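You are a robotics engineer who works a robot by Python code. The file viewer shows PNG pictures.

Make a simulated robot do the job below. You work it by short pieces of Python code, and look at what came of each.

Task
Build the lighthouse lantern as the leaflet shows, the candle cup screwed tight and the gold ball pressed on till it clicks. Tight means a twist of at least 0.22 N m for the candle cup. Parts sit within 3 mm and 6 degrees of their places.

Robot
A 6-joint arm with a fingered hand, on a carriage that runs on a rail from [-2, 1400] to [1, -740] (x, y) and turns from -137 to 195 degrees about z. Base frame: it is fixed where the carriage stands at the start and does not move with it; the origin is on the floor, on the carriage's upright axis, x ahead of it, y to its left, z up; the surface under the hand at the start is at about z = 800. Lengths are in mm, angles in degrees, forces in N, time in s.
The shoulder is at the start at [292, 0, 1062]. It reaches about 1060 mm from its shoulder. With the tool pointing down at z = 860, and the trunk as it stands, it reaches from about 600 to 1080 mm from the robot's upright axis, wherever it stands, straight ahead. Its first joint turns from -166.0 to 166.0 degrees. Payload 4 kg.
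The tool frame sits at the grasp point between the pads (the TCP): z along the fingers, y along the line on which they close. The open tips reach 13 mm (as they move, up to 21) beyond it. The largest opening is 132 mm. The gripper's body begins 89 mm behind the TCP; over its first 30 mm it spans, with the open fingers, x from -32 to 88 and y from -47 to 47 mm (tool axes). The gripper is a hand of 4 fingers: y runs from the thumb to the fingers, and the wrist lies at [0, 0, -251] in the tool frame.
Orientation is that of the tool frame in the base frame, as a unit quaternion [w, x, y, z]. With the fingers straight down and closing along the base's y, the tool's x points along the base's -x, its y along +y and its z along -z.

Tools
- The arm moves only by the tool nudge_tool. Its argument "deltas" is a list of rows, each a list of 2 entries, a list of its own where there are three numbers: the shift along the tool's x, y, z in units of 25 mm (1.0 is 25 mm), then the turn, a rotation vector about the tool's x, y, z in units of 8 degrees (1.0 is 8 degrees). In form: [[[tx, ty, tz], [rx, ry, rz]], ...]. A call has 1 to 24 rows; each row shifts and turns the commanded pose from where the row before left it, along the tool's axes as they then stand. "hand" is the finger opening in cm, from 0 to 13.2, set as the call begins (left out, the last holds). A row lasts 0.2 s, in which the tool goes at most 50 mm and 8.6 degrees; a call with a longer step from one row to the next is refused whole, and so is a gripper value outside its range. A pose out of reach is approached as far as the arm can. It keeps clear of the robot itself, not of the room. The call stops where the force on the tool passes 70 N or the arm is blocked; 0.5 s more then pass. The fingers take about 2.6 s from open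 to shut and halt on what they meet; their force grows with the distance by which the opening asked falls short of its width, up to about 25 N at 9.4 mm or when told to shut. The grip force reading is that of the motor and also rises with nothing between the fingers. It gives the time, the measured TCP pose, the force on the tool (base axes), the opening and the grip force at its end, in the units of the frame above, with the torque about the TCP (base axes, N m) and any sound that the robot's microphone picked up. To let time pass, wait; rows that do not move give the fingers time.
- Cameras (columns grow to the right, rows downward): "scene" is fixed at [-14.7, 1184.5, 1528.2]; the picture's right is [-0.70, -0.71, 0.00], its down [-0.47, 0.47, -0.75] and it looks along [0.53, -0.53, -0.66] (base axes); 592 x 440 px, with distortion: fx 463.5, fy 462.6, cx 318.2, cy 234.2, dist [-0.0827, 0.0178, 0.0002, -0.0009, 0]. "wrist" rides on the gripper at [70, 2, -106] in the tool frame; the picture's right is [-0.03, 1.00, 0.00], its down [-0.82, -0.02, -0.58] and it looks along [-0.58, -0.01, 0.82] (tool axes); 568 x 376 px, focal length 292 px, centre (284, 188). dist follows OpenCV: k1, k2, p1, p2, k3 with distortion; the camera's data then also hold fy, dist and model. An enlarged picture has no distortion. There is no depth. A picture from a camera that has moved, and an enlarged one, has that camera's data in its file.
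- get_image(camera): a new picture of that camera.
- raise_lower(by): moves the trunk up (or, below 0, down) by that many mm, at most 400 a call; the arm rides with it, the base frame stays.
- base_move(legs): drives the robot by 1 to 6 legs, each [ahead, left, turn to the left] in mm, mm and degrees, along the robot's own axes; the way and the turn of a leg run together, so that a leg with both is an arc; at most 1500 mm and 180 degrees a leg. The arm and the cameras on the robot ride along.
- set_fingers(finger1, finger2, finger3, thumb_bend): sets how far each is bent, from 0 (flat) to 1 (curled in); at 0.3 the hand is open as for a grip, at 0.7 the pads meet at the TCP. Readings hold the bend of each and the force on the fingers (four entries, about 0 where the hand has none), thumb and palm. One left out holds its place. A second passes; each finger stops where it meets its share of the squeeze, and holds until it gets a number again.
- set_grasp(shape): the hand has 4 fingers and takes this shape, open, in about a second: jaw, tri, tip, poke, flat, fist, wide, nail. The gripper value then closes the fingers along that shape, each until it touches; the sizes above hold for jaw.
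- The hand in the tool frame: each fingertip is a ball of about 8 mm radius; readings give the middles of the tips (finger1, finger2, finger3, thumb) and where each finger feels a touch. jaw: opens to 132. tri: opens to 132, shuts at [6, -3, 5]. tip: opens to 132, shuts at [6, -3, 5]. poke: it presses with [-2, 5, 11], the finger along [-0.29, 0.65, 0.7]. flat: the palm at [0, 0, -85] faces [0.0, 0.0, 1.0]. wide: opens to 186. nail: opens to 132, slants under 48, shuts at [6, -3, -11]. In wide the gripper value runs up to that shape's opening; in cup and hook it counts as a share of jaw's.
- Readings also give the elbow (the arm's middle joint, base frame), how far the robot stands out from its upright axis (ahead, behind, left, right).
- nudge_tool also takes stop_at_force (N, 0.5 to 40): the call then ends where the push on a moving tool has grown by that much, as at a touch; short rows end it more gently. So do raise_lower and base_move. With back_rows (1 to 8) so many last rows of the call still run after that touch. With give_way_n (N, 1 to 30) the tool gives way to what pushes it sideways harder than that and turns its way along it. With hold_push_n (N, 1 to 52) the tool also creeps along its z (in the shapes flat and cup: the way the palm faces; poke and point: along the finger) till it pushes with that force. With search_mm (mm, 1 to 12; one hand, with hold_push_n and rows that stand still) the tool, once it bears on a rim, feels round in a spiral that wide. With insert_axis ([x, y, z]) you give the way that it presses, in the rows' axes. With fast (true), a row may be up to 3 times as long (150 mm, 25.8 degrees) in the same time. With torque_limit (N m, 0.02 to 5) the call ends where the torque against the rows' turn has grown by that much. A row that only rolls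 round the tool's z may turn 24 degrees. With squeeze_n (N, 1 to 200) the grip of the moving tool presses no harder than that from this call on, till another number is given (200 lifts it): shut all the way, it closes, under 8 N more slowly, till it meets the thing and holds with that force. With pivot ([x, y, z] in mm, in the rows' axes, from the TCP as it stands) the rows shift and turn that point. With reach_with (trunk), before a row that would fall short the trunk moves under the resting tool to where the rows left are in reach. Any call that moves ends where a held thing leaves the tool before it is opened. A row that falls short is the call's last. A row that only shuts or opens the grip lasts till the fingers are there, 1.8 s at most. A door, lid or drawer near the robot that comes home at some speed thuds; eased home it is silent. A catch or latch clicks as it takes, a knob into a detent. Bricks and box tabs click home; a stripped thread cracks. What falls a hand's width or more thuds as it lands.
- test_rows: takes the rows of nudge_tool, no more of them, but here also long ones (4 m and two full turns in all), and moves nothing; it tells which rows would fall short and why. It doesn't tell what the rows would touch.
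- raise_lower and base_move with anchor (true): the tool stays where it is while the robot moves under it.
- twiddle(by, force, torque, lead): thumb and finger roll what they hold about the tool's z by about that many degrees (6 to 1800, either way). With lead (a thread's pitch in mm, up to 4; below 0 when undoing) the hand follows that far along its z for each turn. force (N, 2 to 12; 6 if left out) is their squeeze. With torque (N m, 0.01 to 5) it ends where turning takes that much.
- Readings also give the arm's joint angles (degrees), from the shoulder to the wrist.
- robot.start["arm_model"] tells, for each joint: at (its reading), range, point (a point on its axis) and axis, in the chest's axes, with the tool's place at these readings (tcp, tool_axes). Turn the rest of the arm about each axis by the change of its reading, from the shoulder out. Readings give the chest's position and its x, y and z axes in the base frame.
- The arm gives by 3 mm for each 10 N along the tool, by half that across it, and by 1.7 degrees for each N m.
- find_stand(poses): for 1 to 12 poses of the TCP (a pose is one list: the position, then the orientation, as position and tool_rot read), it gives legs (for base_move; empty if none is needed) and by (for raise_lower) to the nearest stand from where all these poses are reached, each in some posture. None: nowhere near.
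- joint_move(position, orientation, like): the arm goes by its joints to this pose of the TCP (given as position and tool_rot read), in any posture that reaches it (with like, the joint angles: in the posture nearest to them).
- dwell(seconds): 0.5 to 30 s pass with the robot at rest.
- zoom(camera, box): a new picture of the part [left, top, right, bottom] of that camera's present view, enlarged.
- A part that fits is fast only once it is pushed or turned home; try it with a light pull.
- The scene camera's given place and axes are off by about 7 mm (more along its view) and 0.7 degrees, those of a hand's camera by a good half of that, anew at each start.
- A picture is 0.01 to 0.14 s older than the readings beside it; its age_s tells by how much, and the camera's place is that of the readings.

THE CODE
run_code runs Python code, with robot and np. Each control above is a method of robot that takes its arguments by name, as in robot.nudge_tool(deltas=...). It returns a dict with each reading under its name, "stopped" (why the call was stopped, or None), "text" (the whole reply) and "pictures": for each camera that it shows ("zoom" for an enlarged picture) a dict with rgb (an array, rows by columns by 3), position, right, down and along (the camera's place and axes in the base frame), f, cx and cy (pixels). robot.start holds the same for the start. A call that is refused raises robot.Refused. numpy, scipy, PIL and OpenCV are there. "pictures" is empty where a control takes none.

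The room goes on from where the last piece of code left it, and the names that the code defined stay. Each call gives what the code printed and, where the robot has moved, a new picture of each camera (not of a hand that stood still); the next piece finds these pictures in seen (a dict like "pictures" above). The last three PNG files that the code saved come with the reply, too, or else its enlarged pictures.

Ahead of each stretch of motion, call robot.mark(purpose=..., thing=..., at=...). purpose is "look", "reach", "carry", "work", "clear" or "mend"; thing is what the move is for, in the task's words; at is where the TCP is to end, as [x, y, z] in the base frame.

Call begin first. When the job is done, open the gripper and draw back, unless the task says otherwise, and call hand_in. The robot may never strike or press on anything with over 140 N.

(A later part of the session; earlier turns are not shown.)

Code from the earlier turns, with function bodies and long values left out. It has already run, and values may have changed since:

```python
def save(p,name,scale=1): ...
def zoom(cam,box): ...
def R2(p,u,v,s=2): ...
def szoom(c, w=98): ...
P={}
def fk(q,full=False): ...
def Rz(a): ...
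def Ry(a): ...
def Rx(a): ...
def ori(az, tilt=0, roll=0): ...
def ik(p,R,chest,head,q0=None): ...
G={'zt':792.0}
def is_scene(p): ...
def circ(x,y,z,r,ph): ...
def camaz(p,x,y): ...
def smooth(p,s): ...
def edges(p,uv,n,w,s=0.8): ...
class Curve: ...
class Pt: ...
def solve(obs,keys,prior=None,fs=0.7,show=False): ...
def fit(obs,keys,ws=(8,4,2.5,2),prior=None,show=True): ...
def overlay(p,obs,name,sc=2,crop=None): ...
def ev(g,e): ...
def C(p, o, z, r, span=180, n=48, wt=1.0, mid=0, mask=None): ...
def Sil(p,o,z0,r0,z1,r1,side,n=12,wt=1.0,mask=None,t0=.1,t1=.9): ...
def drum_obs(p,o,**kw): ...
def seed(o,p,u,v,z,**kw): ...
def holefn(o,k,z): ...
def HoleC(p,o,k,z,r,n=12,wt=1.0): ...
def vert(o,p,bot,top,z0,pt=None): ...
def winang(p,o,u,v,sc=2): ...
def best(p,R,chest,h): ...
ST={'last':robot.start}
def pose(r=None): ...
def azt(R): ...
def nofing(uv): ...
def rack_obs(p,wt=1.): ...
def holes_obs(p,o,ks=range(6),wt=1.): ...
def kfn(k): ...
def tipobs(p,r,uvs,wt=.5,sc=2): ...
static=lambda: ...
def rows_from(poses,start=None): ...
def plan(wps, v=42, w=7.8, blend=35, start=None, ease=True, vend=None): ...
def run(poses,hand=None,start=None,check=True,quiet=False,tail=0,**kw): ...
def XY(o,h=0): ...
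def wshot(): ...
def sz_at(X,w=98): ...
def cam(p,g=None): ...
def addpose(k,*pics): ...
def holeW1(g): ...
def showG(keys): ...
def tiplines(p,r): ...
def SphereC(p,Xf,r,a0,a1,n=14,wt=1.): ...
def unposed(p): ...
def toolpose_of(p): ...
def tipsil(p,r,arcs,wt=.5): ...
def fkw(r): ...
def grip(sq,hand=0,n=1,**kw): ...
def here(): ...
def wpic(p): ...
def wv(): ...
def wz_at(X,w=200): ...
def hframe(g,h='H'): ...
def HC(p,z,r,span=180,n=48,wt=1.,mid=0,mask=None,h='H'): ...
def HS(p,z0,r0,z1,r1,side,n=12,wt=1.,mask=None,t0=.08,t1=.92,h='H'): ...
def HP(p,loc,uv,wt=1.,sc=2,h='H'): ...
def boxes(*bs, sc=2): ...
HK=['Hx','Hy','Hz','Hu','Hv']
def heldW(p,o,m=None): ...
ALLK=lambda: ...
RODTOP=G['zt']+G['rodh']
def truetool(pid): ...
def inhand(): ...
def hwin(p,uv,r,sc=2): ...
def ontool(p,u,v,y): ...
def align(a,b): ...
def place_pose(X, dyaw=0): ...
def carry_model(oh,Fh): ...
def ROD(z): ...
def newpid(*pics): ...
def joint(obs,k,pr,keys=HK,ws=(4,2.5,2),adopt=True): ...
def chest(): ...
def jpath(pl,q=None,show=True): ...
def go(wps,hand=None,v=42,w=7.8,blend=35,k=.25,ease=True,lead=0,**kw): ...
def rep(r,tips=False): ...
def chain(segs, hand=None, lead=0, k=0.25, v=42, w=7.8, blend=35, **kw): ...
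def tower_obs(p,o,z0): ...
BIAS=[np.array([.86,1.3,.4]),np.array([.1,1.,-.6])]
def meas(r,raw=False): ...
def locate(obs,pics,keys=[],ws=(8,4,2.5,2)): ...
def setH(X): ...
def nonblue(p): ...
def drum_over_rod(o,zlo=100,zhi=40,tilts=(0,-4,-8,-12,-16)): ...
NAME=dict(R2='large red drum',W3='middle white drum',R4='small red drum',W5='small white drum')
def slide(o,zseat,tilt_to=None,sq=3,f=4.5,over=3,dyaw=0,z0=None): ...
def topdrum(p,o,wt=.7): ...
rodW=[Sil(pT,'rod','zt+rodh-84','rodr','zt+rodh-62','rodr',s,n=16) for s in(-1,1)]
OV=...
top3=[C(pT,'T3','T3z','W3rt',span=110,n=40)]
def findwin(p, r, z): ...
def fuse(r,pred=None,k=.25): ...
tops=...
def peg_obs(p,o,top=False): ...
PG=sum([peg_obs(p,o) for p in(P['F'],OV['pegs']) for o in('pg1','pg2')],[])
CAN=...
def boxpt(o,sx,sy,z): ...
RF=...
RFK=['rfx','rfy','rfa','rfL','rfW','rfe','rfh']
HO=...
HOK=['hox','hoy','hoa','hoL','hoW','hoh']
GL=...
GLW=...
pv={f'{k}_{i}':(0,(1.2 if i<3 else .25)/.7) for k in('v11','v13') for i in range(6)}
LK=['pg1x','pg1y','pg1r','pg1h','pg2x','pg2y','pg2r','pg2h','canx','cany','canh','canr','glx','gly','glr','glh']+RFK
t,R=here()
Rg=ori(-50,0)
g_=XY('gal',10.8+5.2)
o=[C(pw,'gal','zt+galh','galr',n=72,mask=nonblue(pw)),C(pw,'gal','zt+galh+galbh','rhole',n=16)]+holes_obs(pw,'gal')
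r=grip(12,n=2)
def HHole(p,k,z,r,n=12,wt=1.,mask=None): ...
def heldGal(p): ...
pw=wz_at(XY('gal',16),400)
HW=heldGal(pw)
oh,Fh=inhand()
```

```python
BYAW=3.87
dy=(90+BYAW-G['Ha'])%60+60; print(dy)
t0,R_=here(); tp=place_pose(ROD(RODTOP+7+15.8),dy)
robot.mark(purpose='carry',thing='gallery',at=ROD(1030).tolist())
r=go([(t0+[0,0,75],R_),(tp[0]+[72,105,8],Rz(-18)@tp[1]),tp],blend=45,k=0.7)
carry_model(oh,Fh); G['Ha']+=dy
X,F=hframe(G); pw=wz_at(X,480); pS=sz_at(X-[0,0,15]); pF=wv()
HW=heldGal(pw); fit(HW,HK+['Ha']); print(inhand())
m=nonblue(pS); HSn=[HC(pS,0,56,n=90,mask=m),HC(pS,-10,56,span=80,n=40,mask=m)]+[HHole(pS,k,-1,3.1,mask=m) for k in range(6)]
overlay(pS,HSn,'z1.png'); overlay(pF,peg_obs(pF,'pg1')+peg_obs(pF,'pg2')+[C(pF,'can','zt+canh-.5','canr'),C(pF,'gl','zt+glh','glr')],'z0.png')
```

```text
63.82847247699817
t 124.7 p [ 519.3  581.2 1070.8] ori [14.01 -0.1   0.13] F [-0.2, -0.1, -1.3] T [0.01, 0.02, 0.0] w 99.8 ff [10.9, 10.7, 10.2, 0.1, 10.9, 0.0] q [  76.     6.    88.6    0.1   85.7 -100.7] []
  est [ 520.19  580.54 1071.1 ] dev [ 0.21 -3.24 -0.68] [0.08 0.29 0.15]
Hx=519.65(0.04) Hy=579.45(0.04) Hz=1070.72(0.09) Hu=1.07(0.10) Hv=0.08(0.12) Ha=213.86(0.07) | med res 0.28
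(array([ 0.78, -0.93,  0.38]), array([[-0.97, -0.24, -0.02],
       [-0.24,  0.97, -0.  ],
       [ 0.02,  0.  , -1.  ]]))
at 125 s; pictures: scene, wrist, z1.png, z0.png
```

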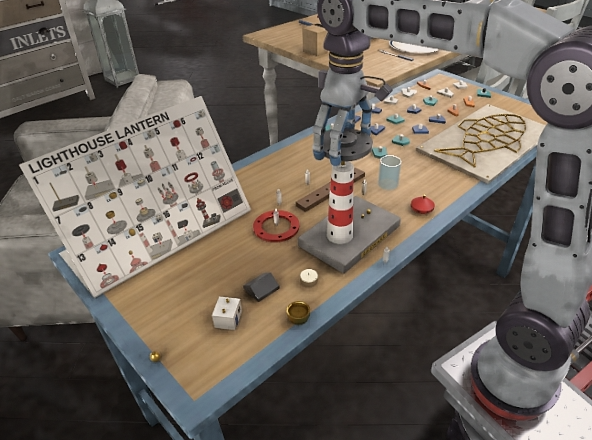

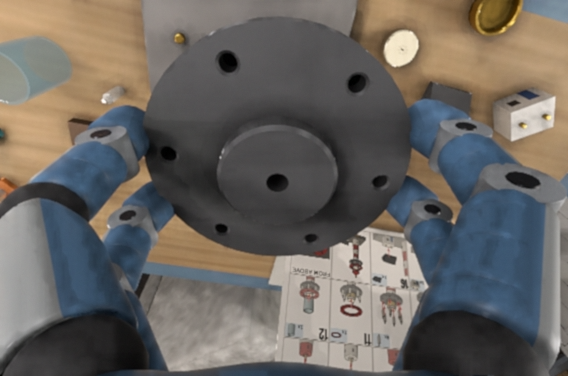

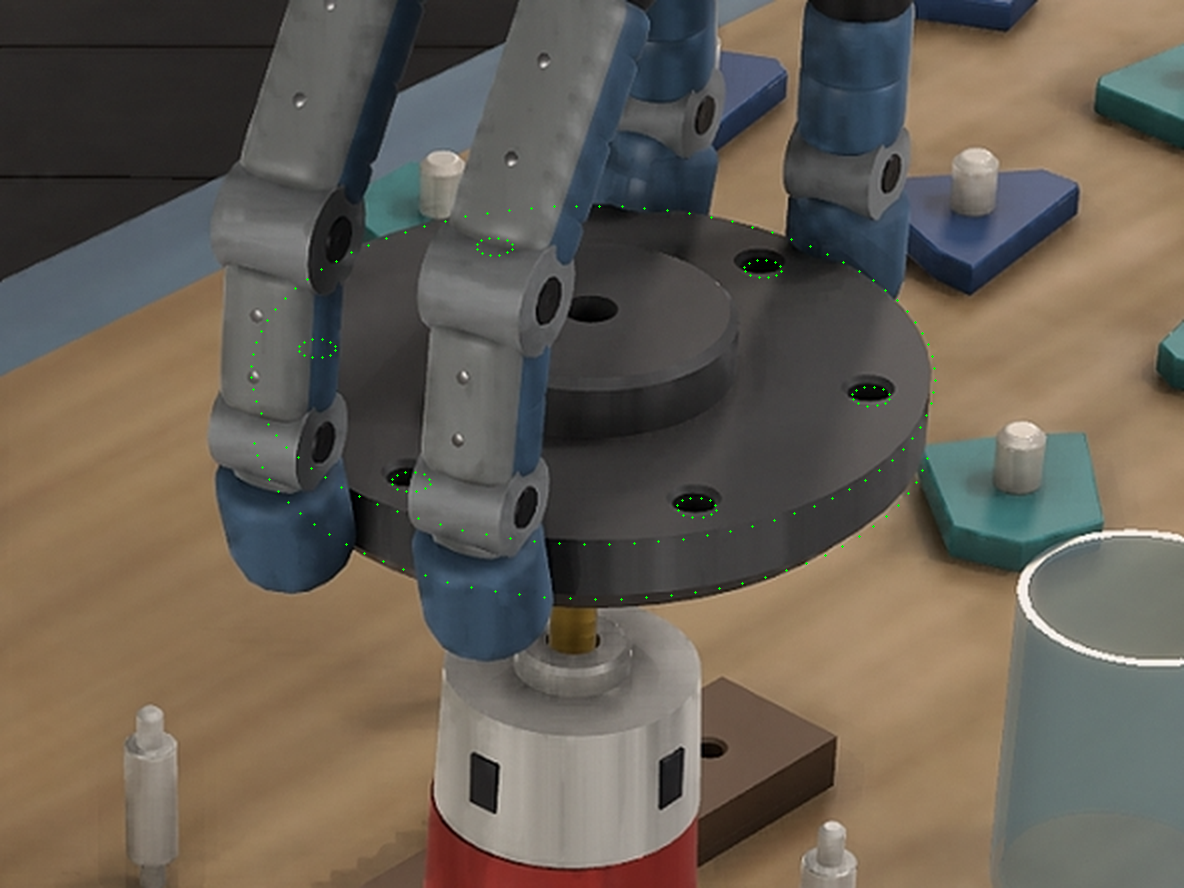

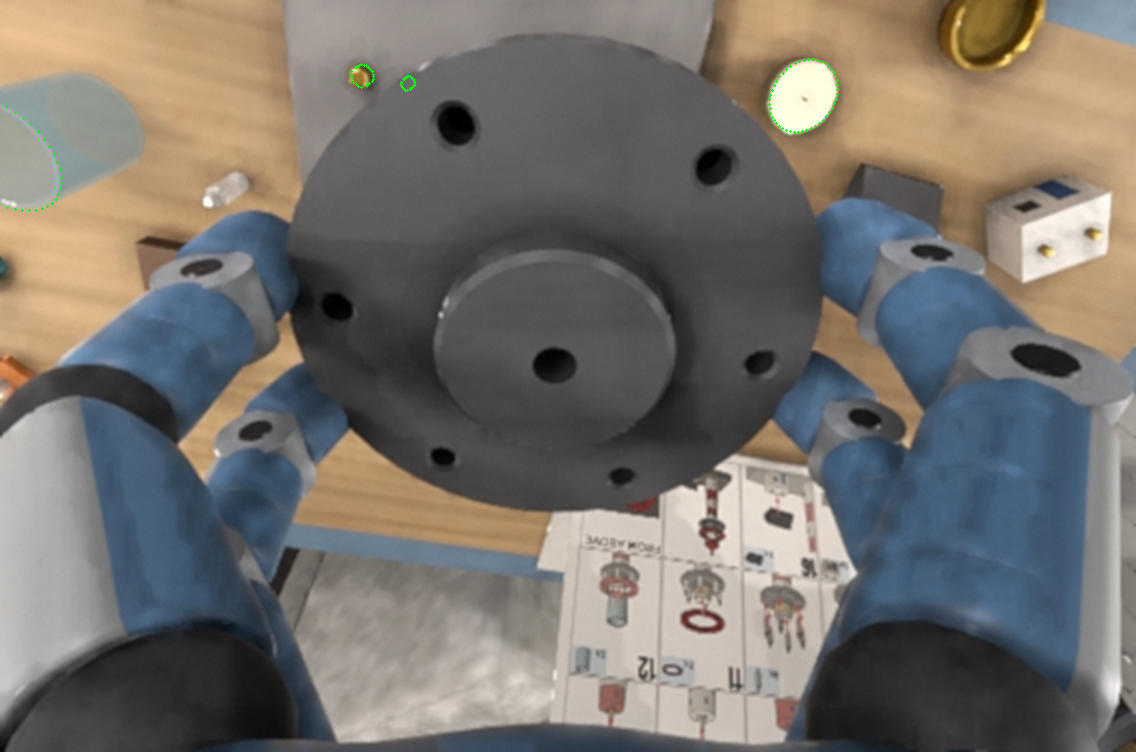

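```python
pA=wz_at(XY('pg2',35),90); pB=wz_at(XY('can',17),90); pC=wpic(zoom('wrist',[0,20,140,113])); OV['cup']=wpic(zoom('wrist',[440,0,550,73])); OV['house3']=wpic(zoom('wrist',[470,75,568,150]))
def lm_can(p): return [C(p,'can','zt+canh-.5','canr',span=90,mid=180,n=30)]
def lm_gl(p): return [C(p,'gl','zt','glr',span=75,n=24)]+[Sil(p,'gl','zt','glr','zt+glh','glr',s) for s in(-1,1)]
LM=peg_obs(pA,'pg2')+lm_can(pB)+lm_gl(pC)
mm=boxes((200,0,365,600),(405,0,600,660),(600,0,725,215),(780,0,915,295))
HSn=[HC(pS,0,56,n=120,mask=mm),HC(pS,-10,56,span=80,n=40,mask=boxes((200,0,760,660)))]+[HHole(pS,k,0,4.1,mask=mm) for k in range(6)]
k,pr=newpid(pw,pA,pB,pC,OV['cup'],OV['house3']); pr={a:(0,b[1]*1.7) for a,b in pr.items()}
joint(HW+HSn+LM,k,pr,keys=HK+['Ha'],ws=(6,4,2.5,2))
BIAS.append(meas(ST['last'],True)[0]-ST['est'][0]); print('bias',BIAS[-1],'off rod',hframe(G)[0]-ROD(RODTOP))
overlay(pS,HSn,'z1.png'); overlay(pw,HW,'z0.png'); overlay(pB,LM,'z2.png',sc=1)
```

```text
Hx=520.55(0.09) Hy=579.27(0.10) Hz=1070.84(0.06) Hu=1.24(0.06) Hv=-0.05(0.06) Ha=213.96(0.06) v15_0=1.47(0.12) v15_1=-0.44(0.13) v15_2=0.48(0.05) v15_3=0.10(0.02) v15_4=0.30(0.02) v15_5=0.07(0.01) | med res 0.29
bias [-1.1   0.7  -0.96] off rod [ 1.21 -2.62 22.16]
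at 125 s; pictures: z1.png, z0.png, z2.png
```

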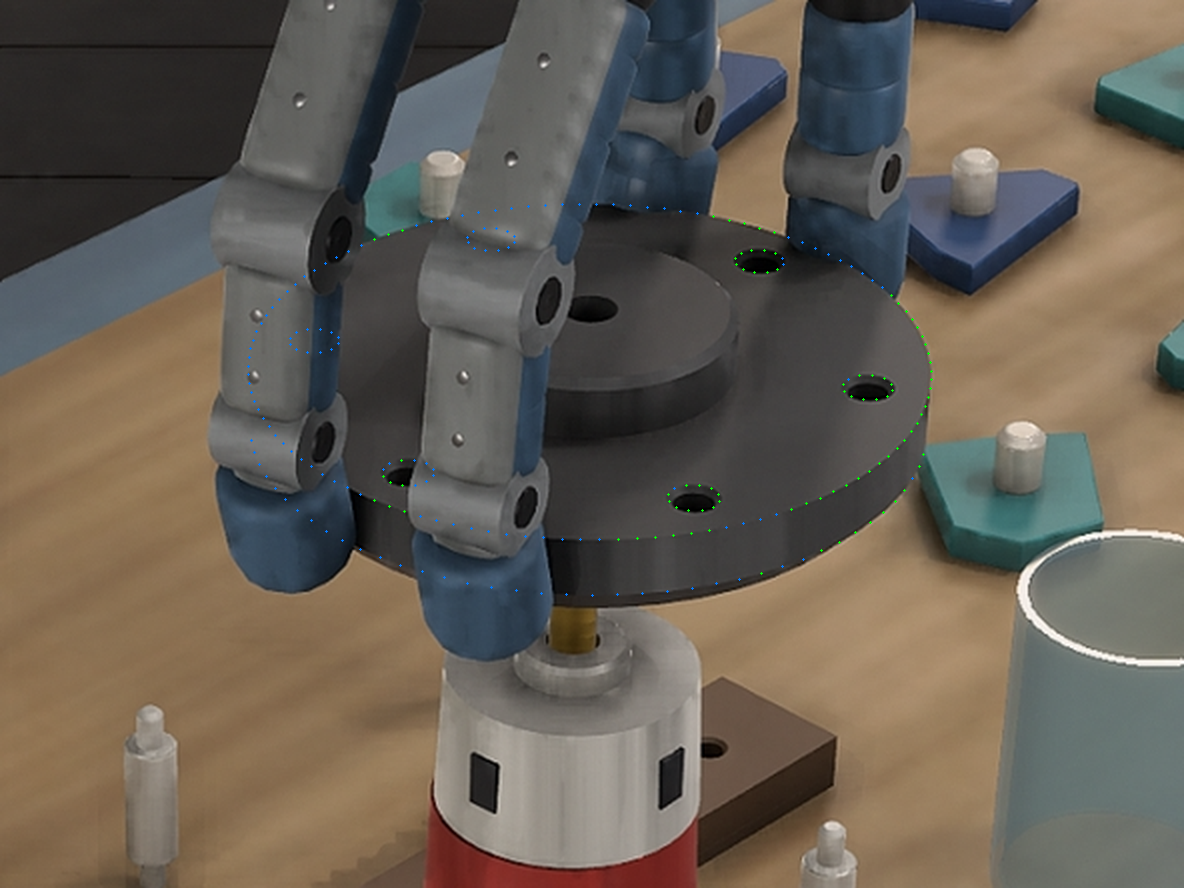

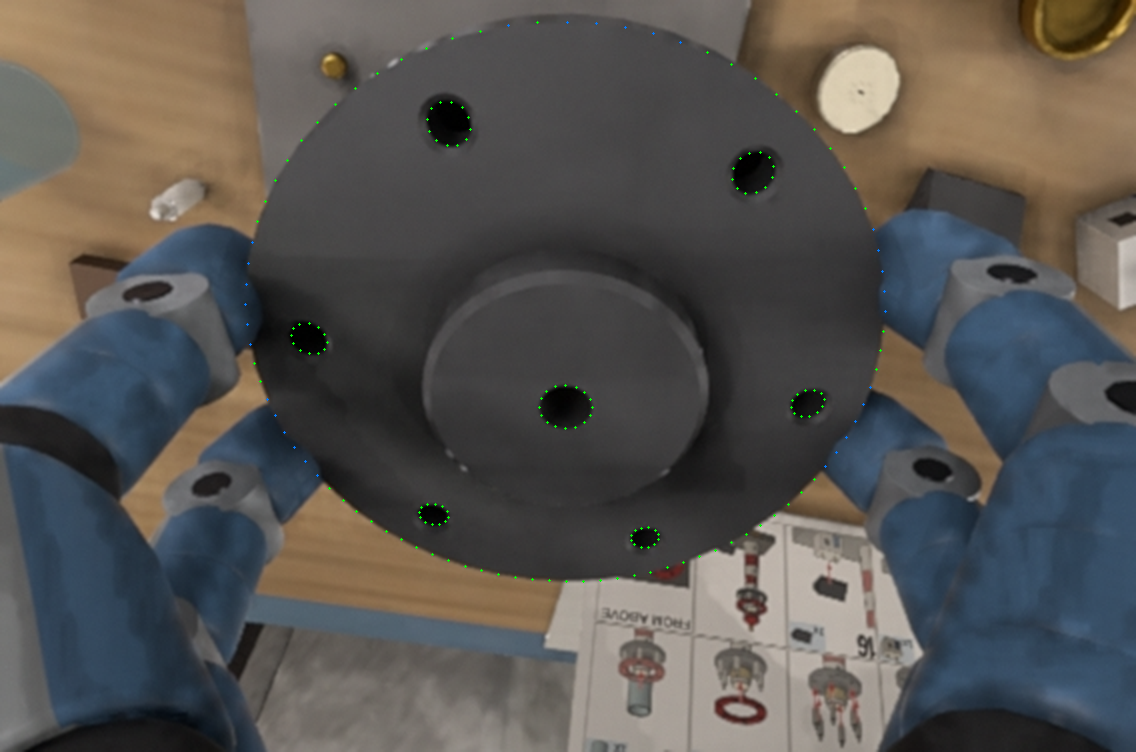

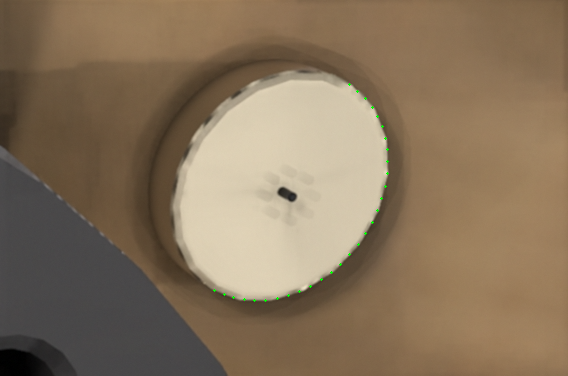

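```python
NAME['gal']='gallery'
DECK=G['T4z']+G['W5h']+15.8
r=slide('gal',DECK,None,sq=8,f=5,z0=RODTOP+15.8+3)
save(sz_at(ROD(1020)),'z0.png',2)
```

```text
expect z 1030.957540131332
t 127.0 p [ 519.2  585.  1029.4] ori [13.89  1.26 -0.04] F [0.6, -0.6, 2.9] T [0.0, 0.06, -0.01] w 100.0 ff [8.0, 7.3, 8.3, 0.0, 7.5, 0.0] q [  75.6    5.3   95.7    0.    77.8 -100.3] []
  est [ 519.86  582.99 1027.96]
at 127 s; pictures: scene, wrist, z0.png
```

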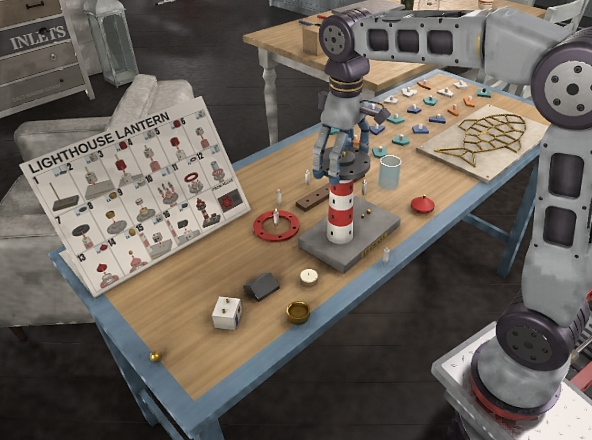

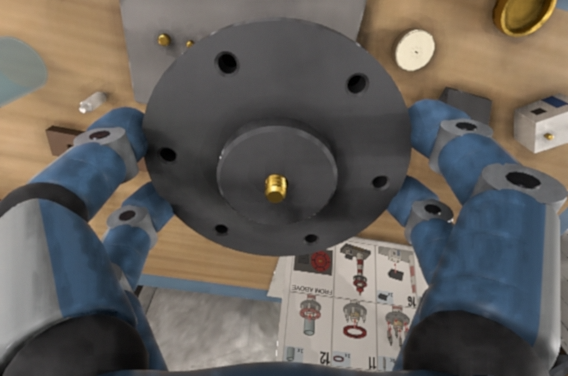

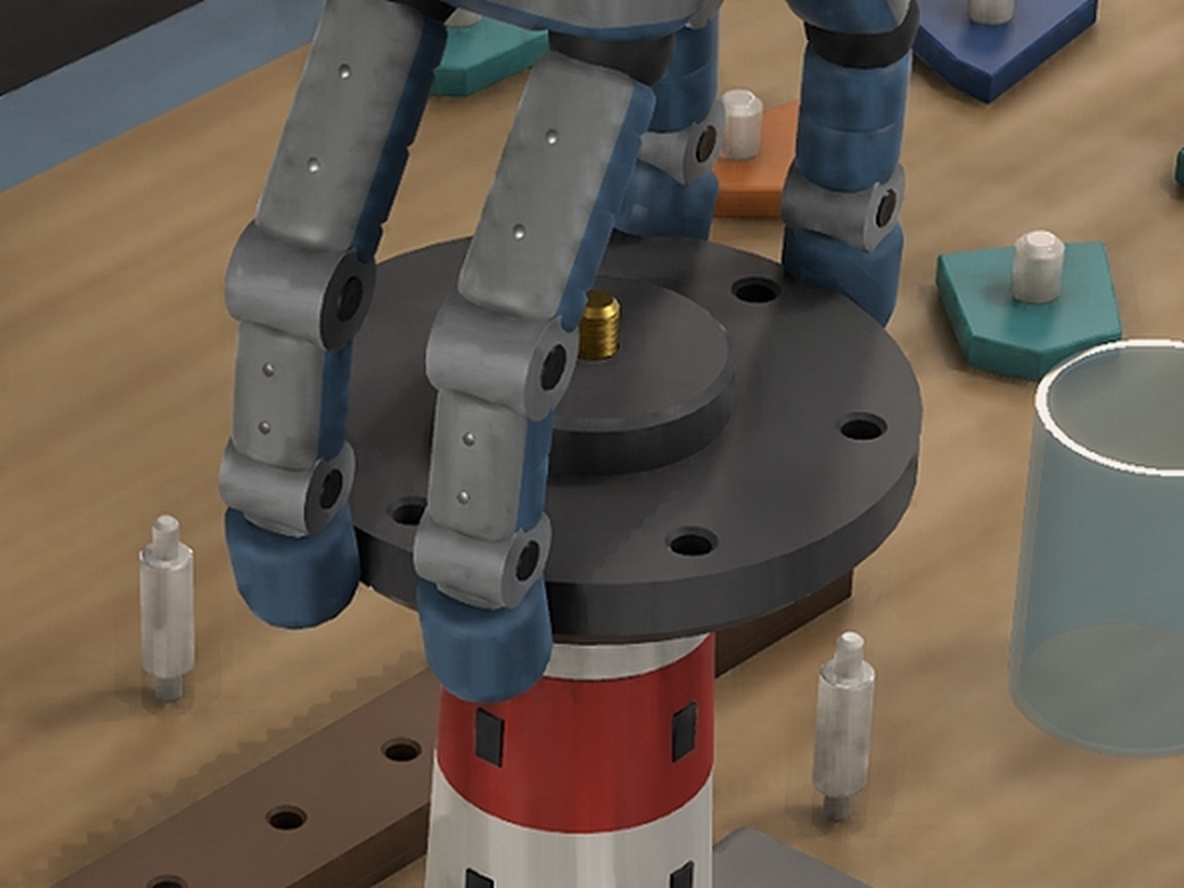

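```python
seed('cup',P['E'],874,560,21,h=21,r=23,ri=19.6,rb=20,k=8)
CU=[C(P['E'],'cup','zt+cuph','cupr'),C(OV['cup'],'cup','zt+cuph','cupr',span=80,mid=180,n=30)]
fit(CU,['cupx','cupy','cuph','cupr'],ws=(5,3,2)); overlay(P['E'],CU,'z1.png',sc=1)
t,R=here(); Rg=ori(78,0); g_=XY('cup',14.5+4.5)
r=chain([(dict(purpose='clear',thing='gallery'),[(t+[0,0,58],R)]),(dict(purpose='reach',thing='candle cup',at=g_,hand=58),[(np.array([470,690,1075.]),ori(40,0)),(g_+[0,-8,130],Rg),(g_+[0,0,38],Rg)])],hand=122,lead=3,k=0.8)
pw=wz_at(XY('cup',15),220); o=[C(pw,'cup','zt+cuph','cupr',span=110,mid=180)]; overlay(pw,o,'z0.png')
pG=sz_at(ROD(1030)); save(pG,'z2.png',2)
```

```text
cupx=429.64(0.05) cupy=795.82(0.04) cuph=22.02(0.06) cupr=22.98(0.04) | med res 0.09
t 129.9 p [ 515.6  592.8 1078. ] ori [13.89  1.25 -0.15] F [-0.3, 0.5, -0.2] T [-0.04, -0.02, -0.01] w 121.9 ff [0.0, 0.0, 0.1, 0.0, 0.0, 0.0] q [ 74.7   4.7  88.9  -0.1  85.2 -99.4] []
t 132.8 p [429.8 797.3 852.7] ori [77.82 -0.31 -0.2 ] F [0.5, 0.6, 0.4] T [0.03, 0.02, 0.01] w 57.5 ff [0.0, 0.0, 0.0, 0.1, 0.1, 0.1] q [  45.8   11.1  116.5   -0.5   52.5 -134.1] []
  est [430.47 796.26 854.2 ] dev [ 1.04  0.55 -2.04] [-0.32 -0.18 -0.23]
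at 133 s; pictures: scene, wrist, z1.png, z0.png, z2.png
```

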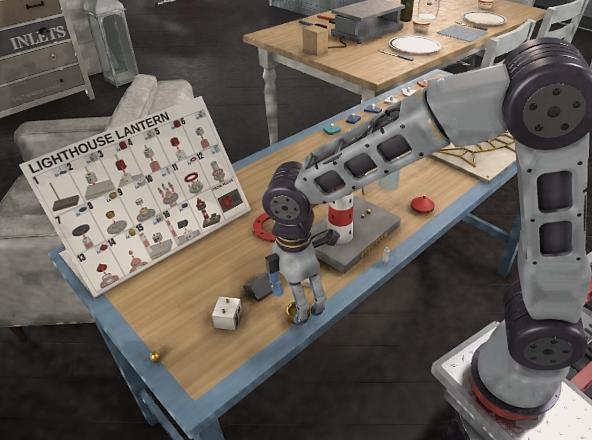

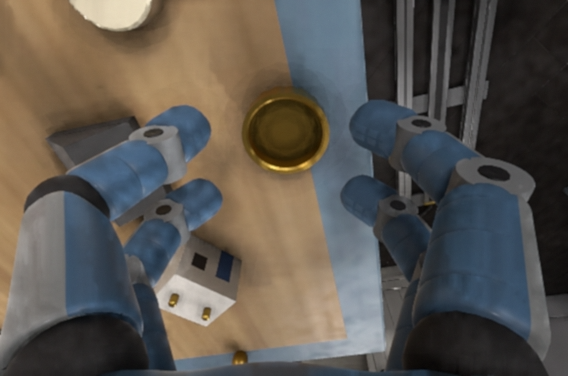

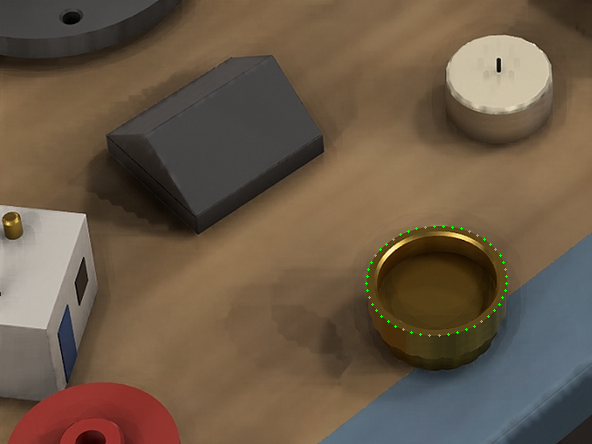

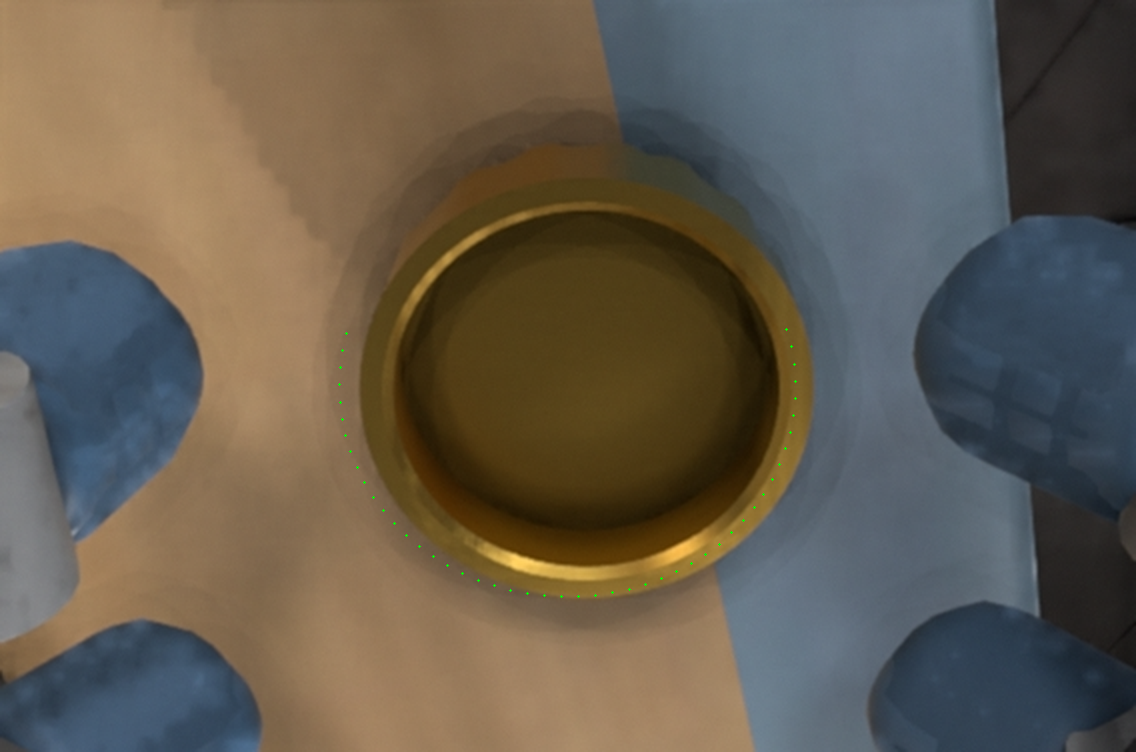

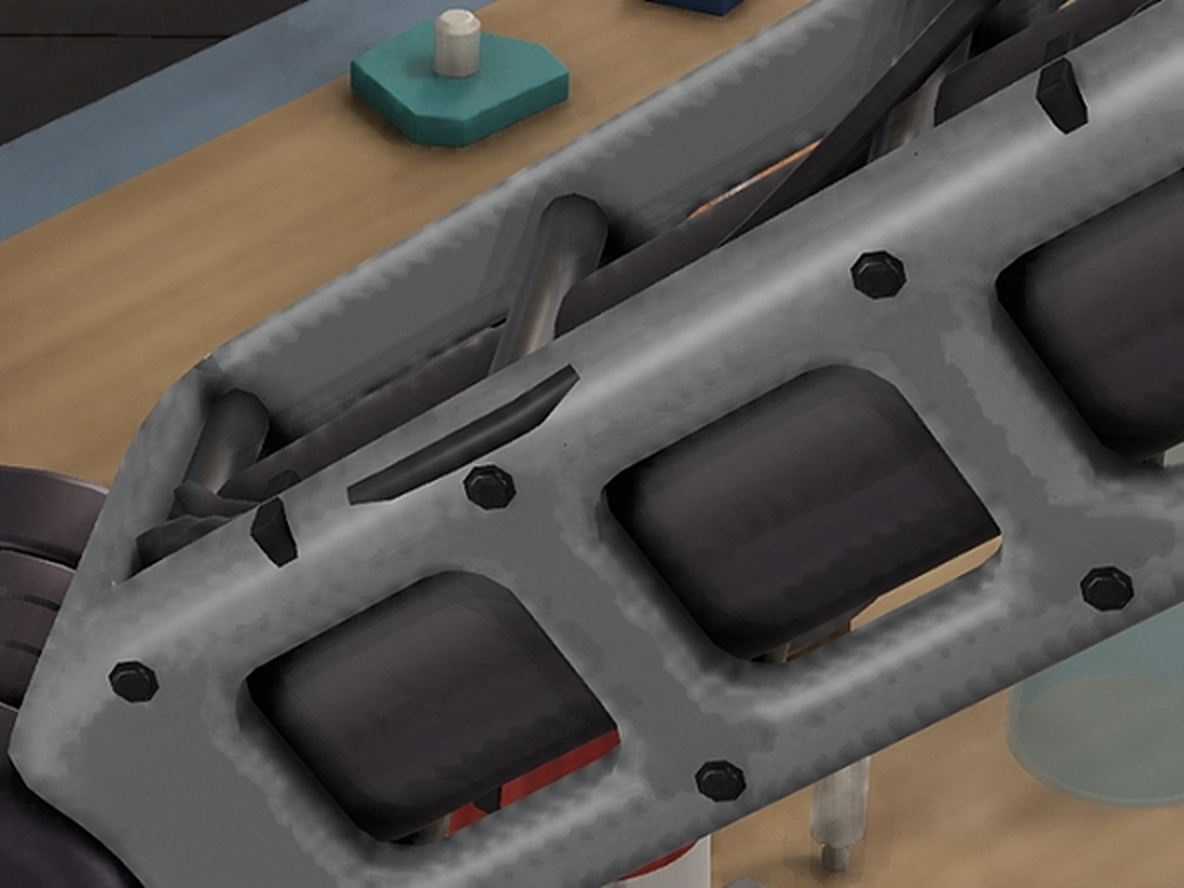

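```python
t,R=here(); ST['est']=(t-1.9*R[:,1],R)
pw=wz_at(XY('cup',15),220); OV['house4']=wpic(zoom('wrist',[140,230,270,376])); OV['ball3']=wpic(zoom('wrist',[195,316,285,376]))
o=[C(pw,'cup','zt+cuph','cupr',span=125,mid=180)]
locate(o,[pw,OV['house4'],OV['ball3']],ws=(5,3,2))
G.update(cupri=19.4,cupd=10)
o2=[C(pw,'cup','zt+cuph-1.2','cupri',span=70,n=20),C(pw,'cup','zt+cuph-cupd','cupri',span=45,mid=180,n=16)]; fit(o2,['cupri','cupd'],ws=(6,3,2)); overlay(pw,o+o2,'z0.png',sc=1)
g_=XY('cup',15.5+4.5)
robot.mark(purpose='reach',thing='candle cup',at=g_.tolist())
r=go([(g_+[0,0,20],Rg),(g_,Rg)],v=22,hand=50,k=0)
r=grip(8,n=2)
setH(XY('cup',22))
def heldCup(p):
    m=nonblue(p); return [HC(p,0,23,n=72,mask=m),HC(p,-1.2,G['cupri'],span=70,n=24),HC(p,-G['cupd'],G['cupri'],span=45,mid=180,n=16)]
pw=wz_at(XY('cup',18),240); HW=heldCup(pw); fit(HW,HK,ws=(6,3,2)); oh,Fh=inhand(); print(oh,Fh[:,2]); overlay(pw,HW,'z1.png')
```

```text
v16_0=-0.16(0.31) v16_1=-0.35(0.31) v16_2=0.53(0.23) v16_3=-0.03(0.12) v16_4=-0.04(0.11) v16_5=0.00(0.12) | med res 0.16
  bias [-1.89  2.36 -1.54] est [432.24 795.45 854.7 ] [77.95 -0.09 -0.11]
cupri=19.65(0.03) cupd=8.89(0.11) | med res 0.11
t 133.6 p [426.3 800.4 817.6] ori [77.82 -0.29 -0.36] F [-0.3, -0.3, 0.7] T [0.02, 0.02, -0.01] w 50.4 ff [0.1, 0.1, 0.0, 0.0, 0.1, 0.1] q [  45.5   13.5  119.5   -0.5   47.  -133.7] []
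  est [429.64 795.82 818.83] dev [-2.52  2.47 -0.1 ] [-0.3  -0.25 -0.15]
t 135.2 p [426.5 798.2 817.8] ori [77.82 -0.29 -0.36] F [0.6, 0.5, 0.3] T [-0.03, 0.0, 0.01] w 29.3 ff [5.9, 4.2, 5.5, 0.0, 4.8, 0.0] q [  45.5   13.6  119.5   -0.5   47.  -133.8] ['mean force: [0.22, 0.01, 0.04]']
  tips [[17.7, 22.9, 4.4], [-18.0, 20.8, 4.7], [-18.6, -20.7, 4.6], [18.4, -23.0, 5.7]] touch [[14.3, 17.9, 5.4], [-15.4, 16.3, 5.4], [-13.9, -17.6, 5.8], [15.0, -18.1, 4.9]]
Hx=429.61(0.03) Hy=795.59(0.08) Hz=820.90(0.15) Hu=0.06(0.20) Hv=0.01(0.16) | med res 0.19
[ 0.23 -0.02 -2.07] [ 0. -0. -1.]
at 135 s; pictures: scene, wrist, z0.png, z1.png
```

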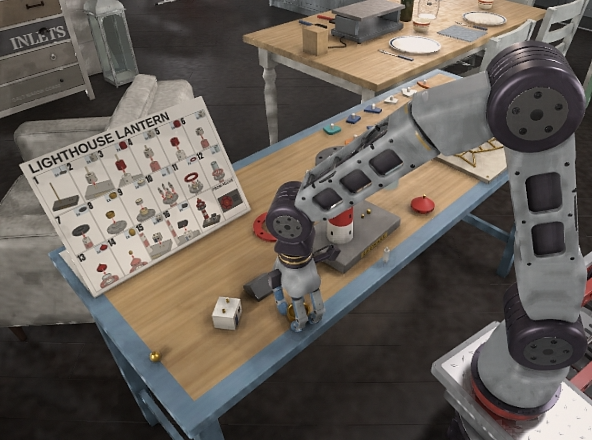

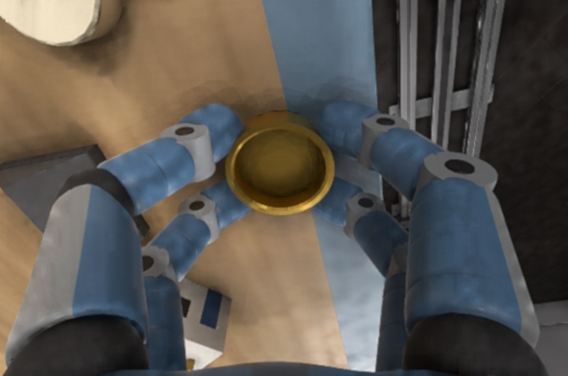

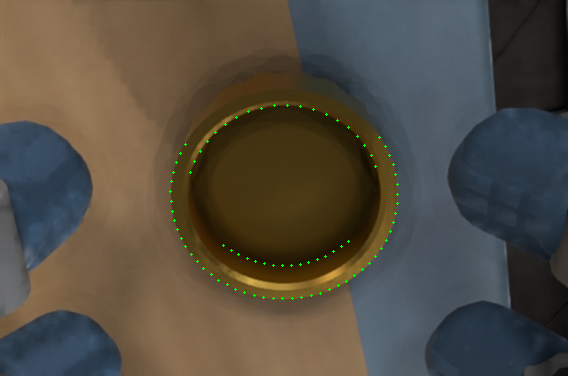

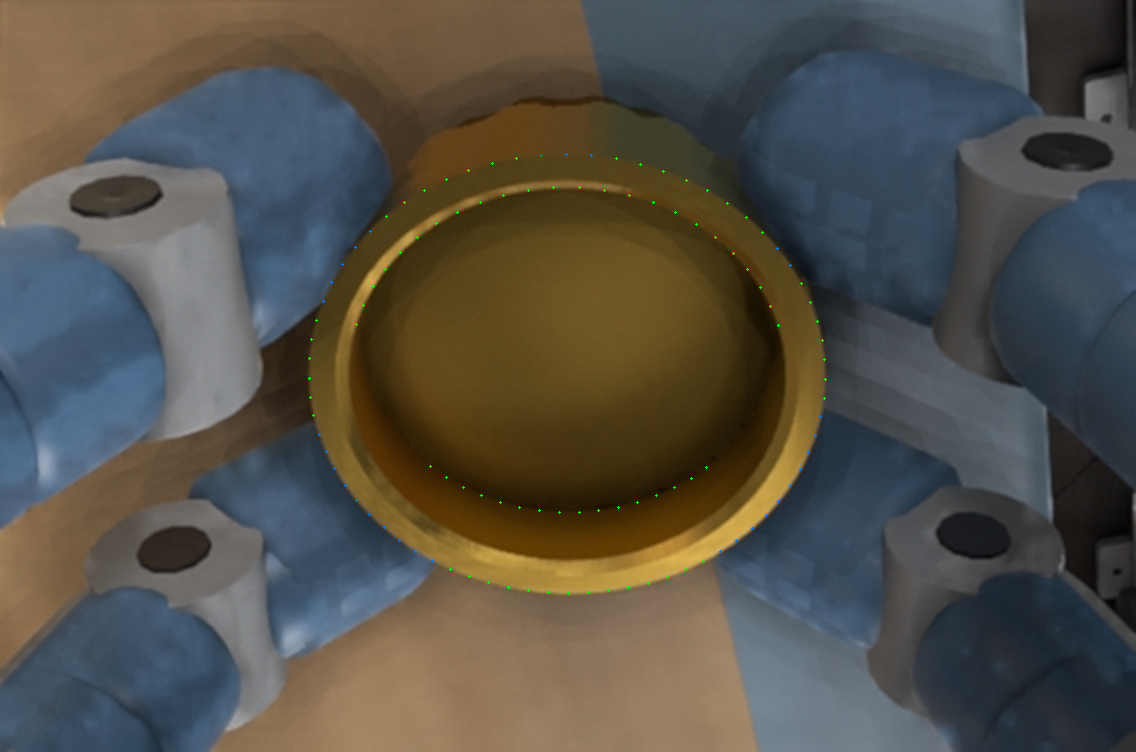

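```python
t0,R_=here(); tp=place_pose(ROD(RODTOP+6+22),2)
robot.mark(purpose='carry',thing='candle cup',at=ROD(RODTOP+20).tolist())
r=go([(t0+[0,0,75],R_),(np.array([465,710,1088.]),tp[1]),tp],blend=45,k=0.7)
carry_model(oh,Fh)
X,F=hframe(G); pw=wz_at(X-[0,0,4],240); pG=wz_at(ROD(DECK),330); pS=sz_at(X-[0,0,25])
HW=heldCup(pw); fit(HW,HK,ws=(6,3,2)); print(inhand())
G.update(Dx=G['rodx'],Dy=G['rody'],Dz=DECK,Da=93.9)
def DHole(p,k,z=-1,r=3.1,n=12,mask=None,wt=1.):
    def fn(g,c,t):
        a=np.radians(g['Da']+60*k); return circ(g['Dx']+46*np.cos(a),g['Dy']+46*np.sin(a),g['Dz']+z,r,t)
    return Curve(p,fn,np.linspace(0,360,n,endpoint=False),wt,mask)
def DH(k,z=0): a=np.radians(G['Da']+60*k); return np.array([G['Dx']+46*np.cos(a),G['Dy']+46*np.sin(a),G['Dz']+z])
DW=[C(pG,'D','Dz',56,n=90,mask=nonblue(pG))]+[DHole(pG,k) for k in range(6)]
DS=[C(pS,'D','Dz',56,n=120)]+[DHole(pS,k,0,4.1) for k in range(6)]
overlay(pG,DW,'z0.png'); overlay(pS,DS+[HC(pS,0,23),HC(pS,-22,20,span=60,n=16)],'z1.png')
```

```text
t 138.1 p [ 516.6  584.1 1074.9] ori [80.27  0.1  -0.24] F [0.2, -0.3, -1.4] T [0.02, 0.01, 0.0] w 29.8 ff [9.1, 5.8, 8.3, 0.1, 8.4, 0.0] q [  75.8    5.3   88.7    0.    85.7 -166.8] []
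  est [ 517.4   582.25 1075.27] dev [-2.8   0.18  0.93] [ 0.11 -0.09  0.25]
Hx=517.75(0.03) Hy=581.60(0.08) Hz=1077.11(0.17) Hu=0.46(0.22) Hv=-1.13(0.18) | med res 0.22
(array([ 0.58, -0.46, -1.84]), array([[-0.17, -0.98,  0.02],
       [-0.98,  0.17, -0.01],
       [ 0.01, -0.02, -1.  ]]))
at 138 s; pictures: scene, wrist, z0.png, z1.png
```

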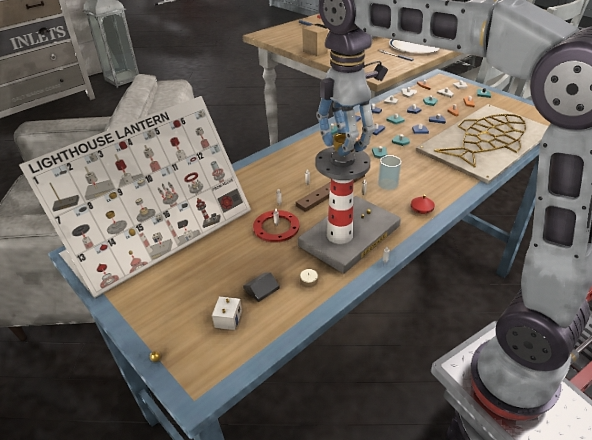

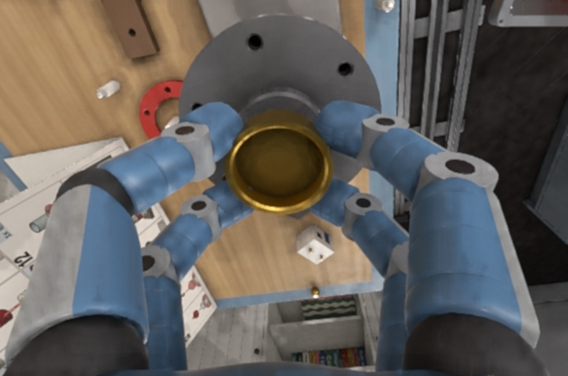

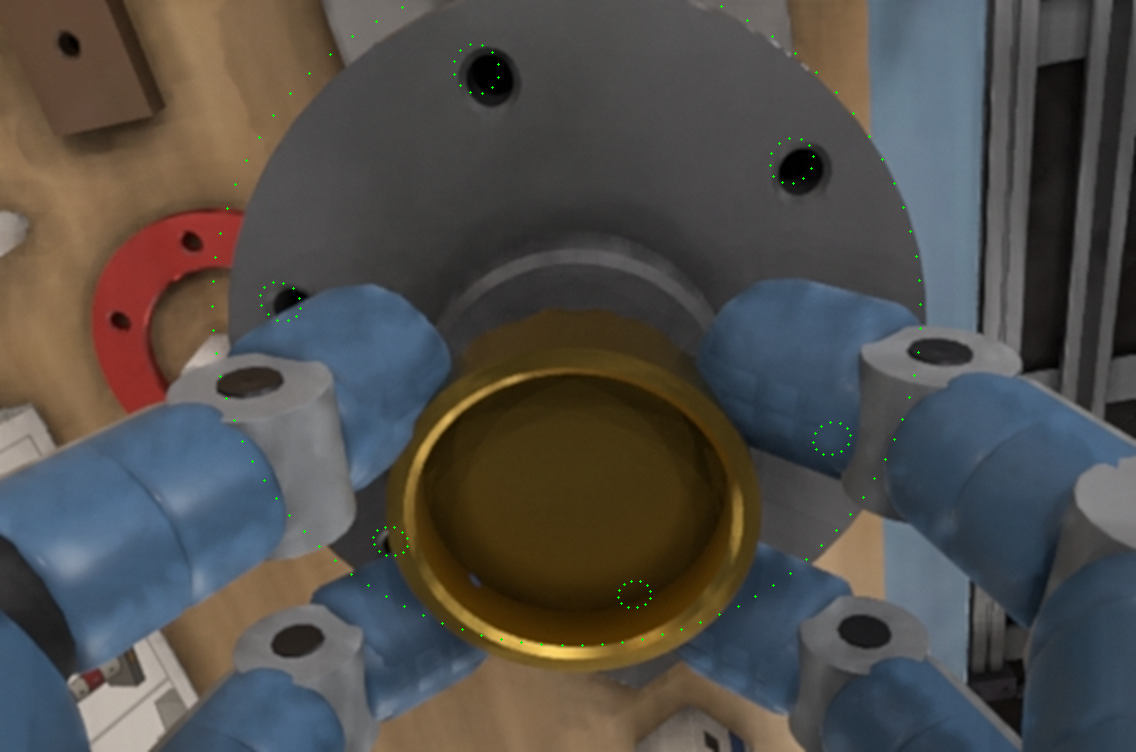

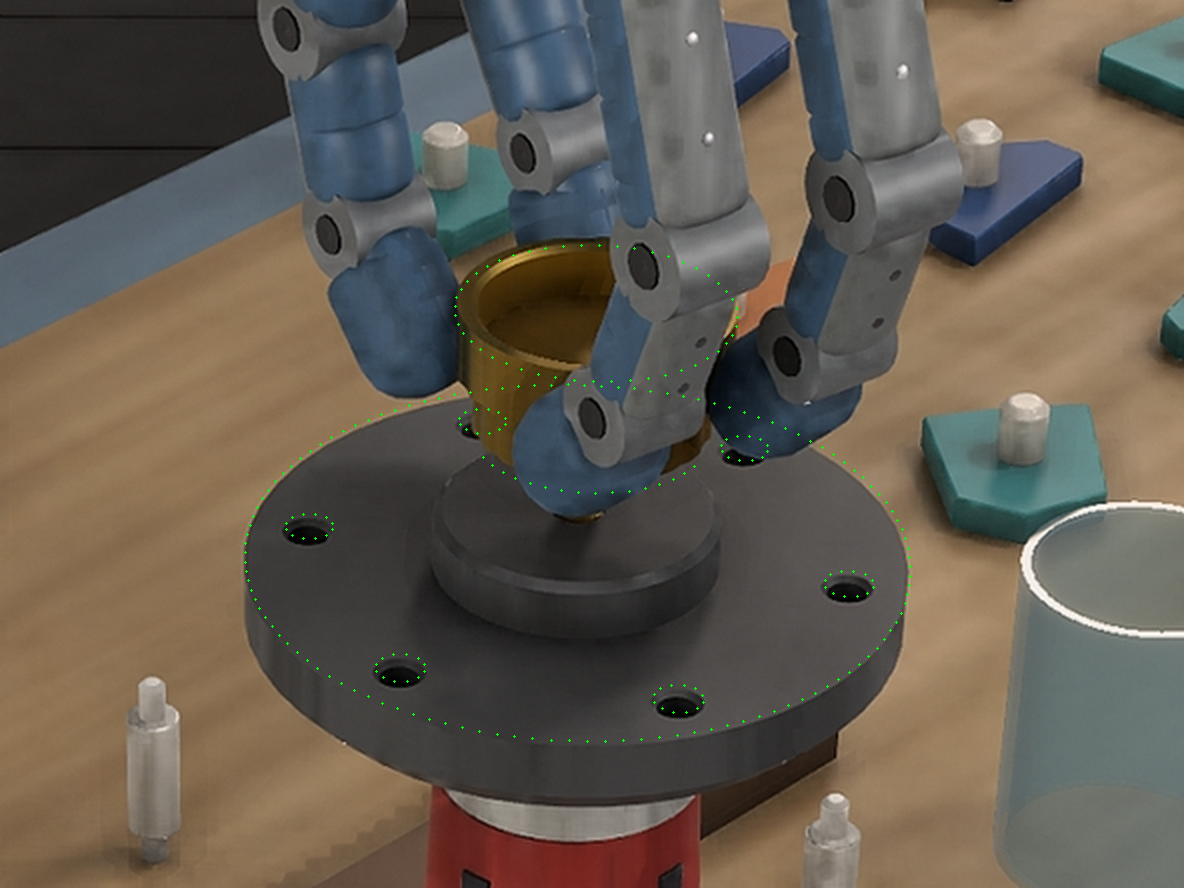

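```python
mS=boxes((320,0,470,400),(440,230,870,520))
DS=[C(pS,'D','Dz',56,n=120,mask=mS)]+[DHole(pS,k,0,4.1,mask=mS) for k in range(6)]
mG=boxes((160,280,1136,752))
DW=[C(pG,'D','Dz',56,n=120,mask=mG)]+[DHole(pG,k) for k in(2,3)]
CS=[HC(pS,0,23,n=72,mask=boxes((590,200,800,400),(400,200,470,330)))]
k,pr=newpid(pw,pG); pr={a:(0,b[1]*1.7) for a,b in pr.items()}
G[k+'_0']=1.8
pr2=dict(pr,Dx=(G['rodx'],.5),Dy=(G['rody'],.5))
fit(DS,['Dx','Dy','Dz','Da'],ws=(3,2),prior=dict(Dx=(G['rodx'],.5),Dy=(G['rody'],.5)))
fit(DW,list(pr),ws=(6,3,2),prior=pr); G['Hx']+=G[k+'_0'];G['Hy']+=G[k+'_1'];G['Hz']+=G[k+'_2']
fit(HW+DS+DW+CS,HK+['Dz','Da']+list(pr2),ws=(4,2.5,2),prior=pr2); ST['est']=truetool(k)
BIAS.append(meas(ST['last'],True)[0]-ST['est'][0]); print('bias',BIAS[-1],'off rod',hframe(G)[0]-ROD(RODTOP),azt(here()[1]))
overlay(pG,DW,'z0.png',sc=1); overlay(pS,DS+CS,'z1.png'); oh,Fh=inhand(); print(oh,Fh[:,2])
```

```text
Dx=519.87(0.25) Dy=581.71(0.27) Dz=1029.25(0.24) Da=94.11(0.11) | med res 0.26
v17_0=2.00(0.56) v17_1=-1.89(0.57) v17_2=1.25(0.33) v17_3=-0.06(0.21) v17_4=0.06(0.20) v17_5=0.01(0.12) | med res 0.42
Hx=519.62(0.31) Hy=579.32(0.28) Hz=1077.18(0.22) Hu=0.95(0.31) Hv=-1.39(0.22) Dz=1029.32(0.22) Da=94.08(0.11) v17_0=2.50(0.66) v17_1=-2.64(0.48) v17_2=-0.06(0.30) v17_3=0.15(0.16) v17_4=0.16(0.22) v17_5=0.31(0.14) Dx=519.80(0.23) Dy=581.77(0.25) | med res 0.28
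bias [-3.1   3.83 -0.5 ] off rod [ 0.28 -2.57 28.49] [80.33  0.12  0.03]
[ 0.57 -0.49 -1.82] [ 0.02 -0.02 -1.  ]
at 138 s; pictures: z0.png, z1.png
```

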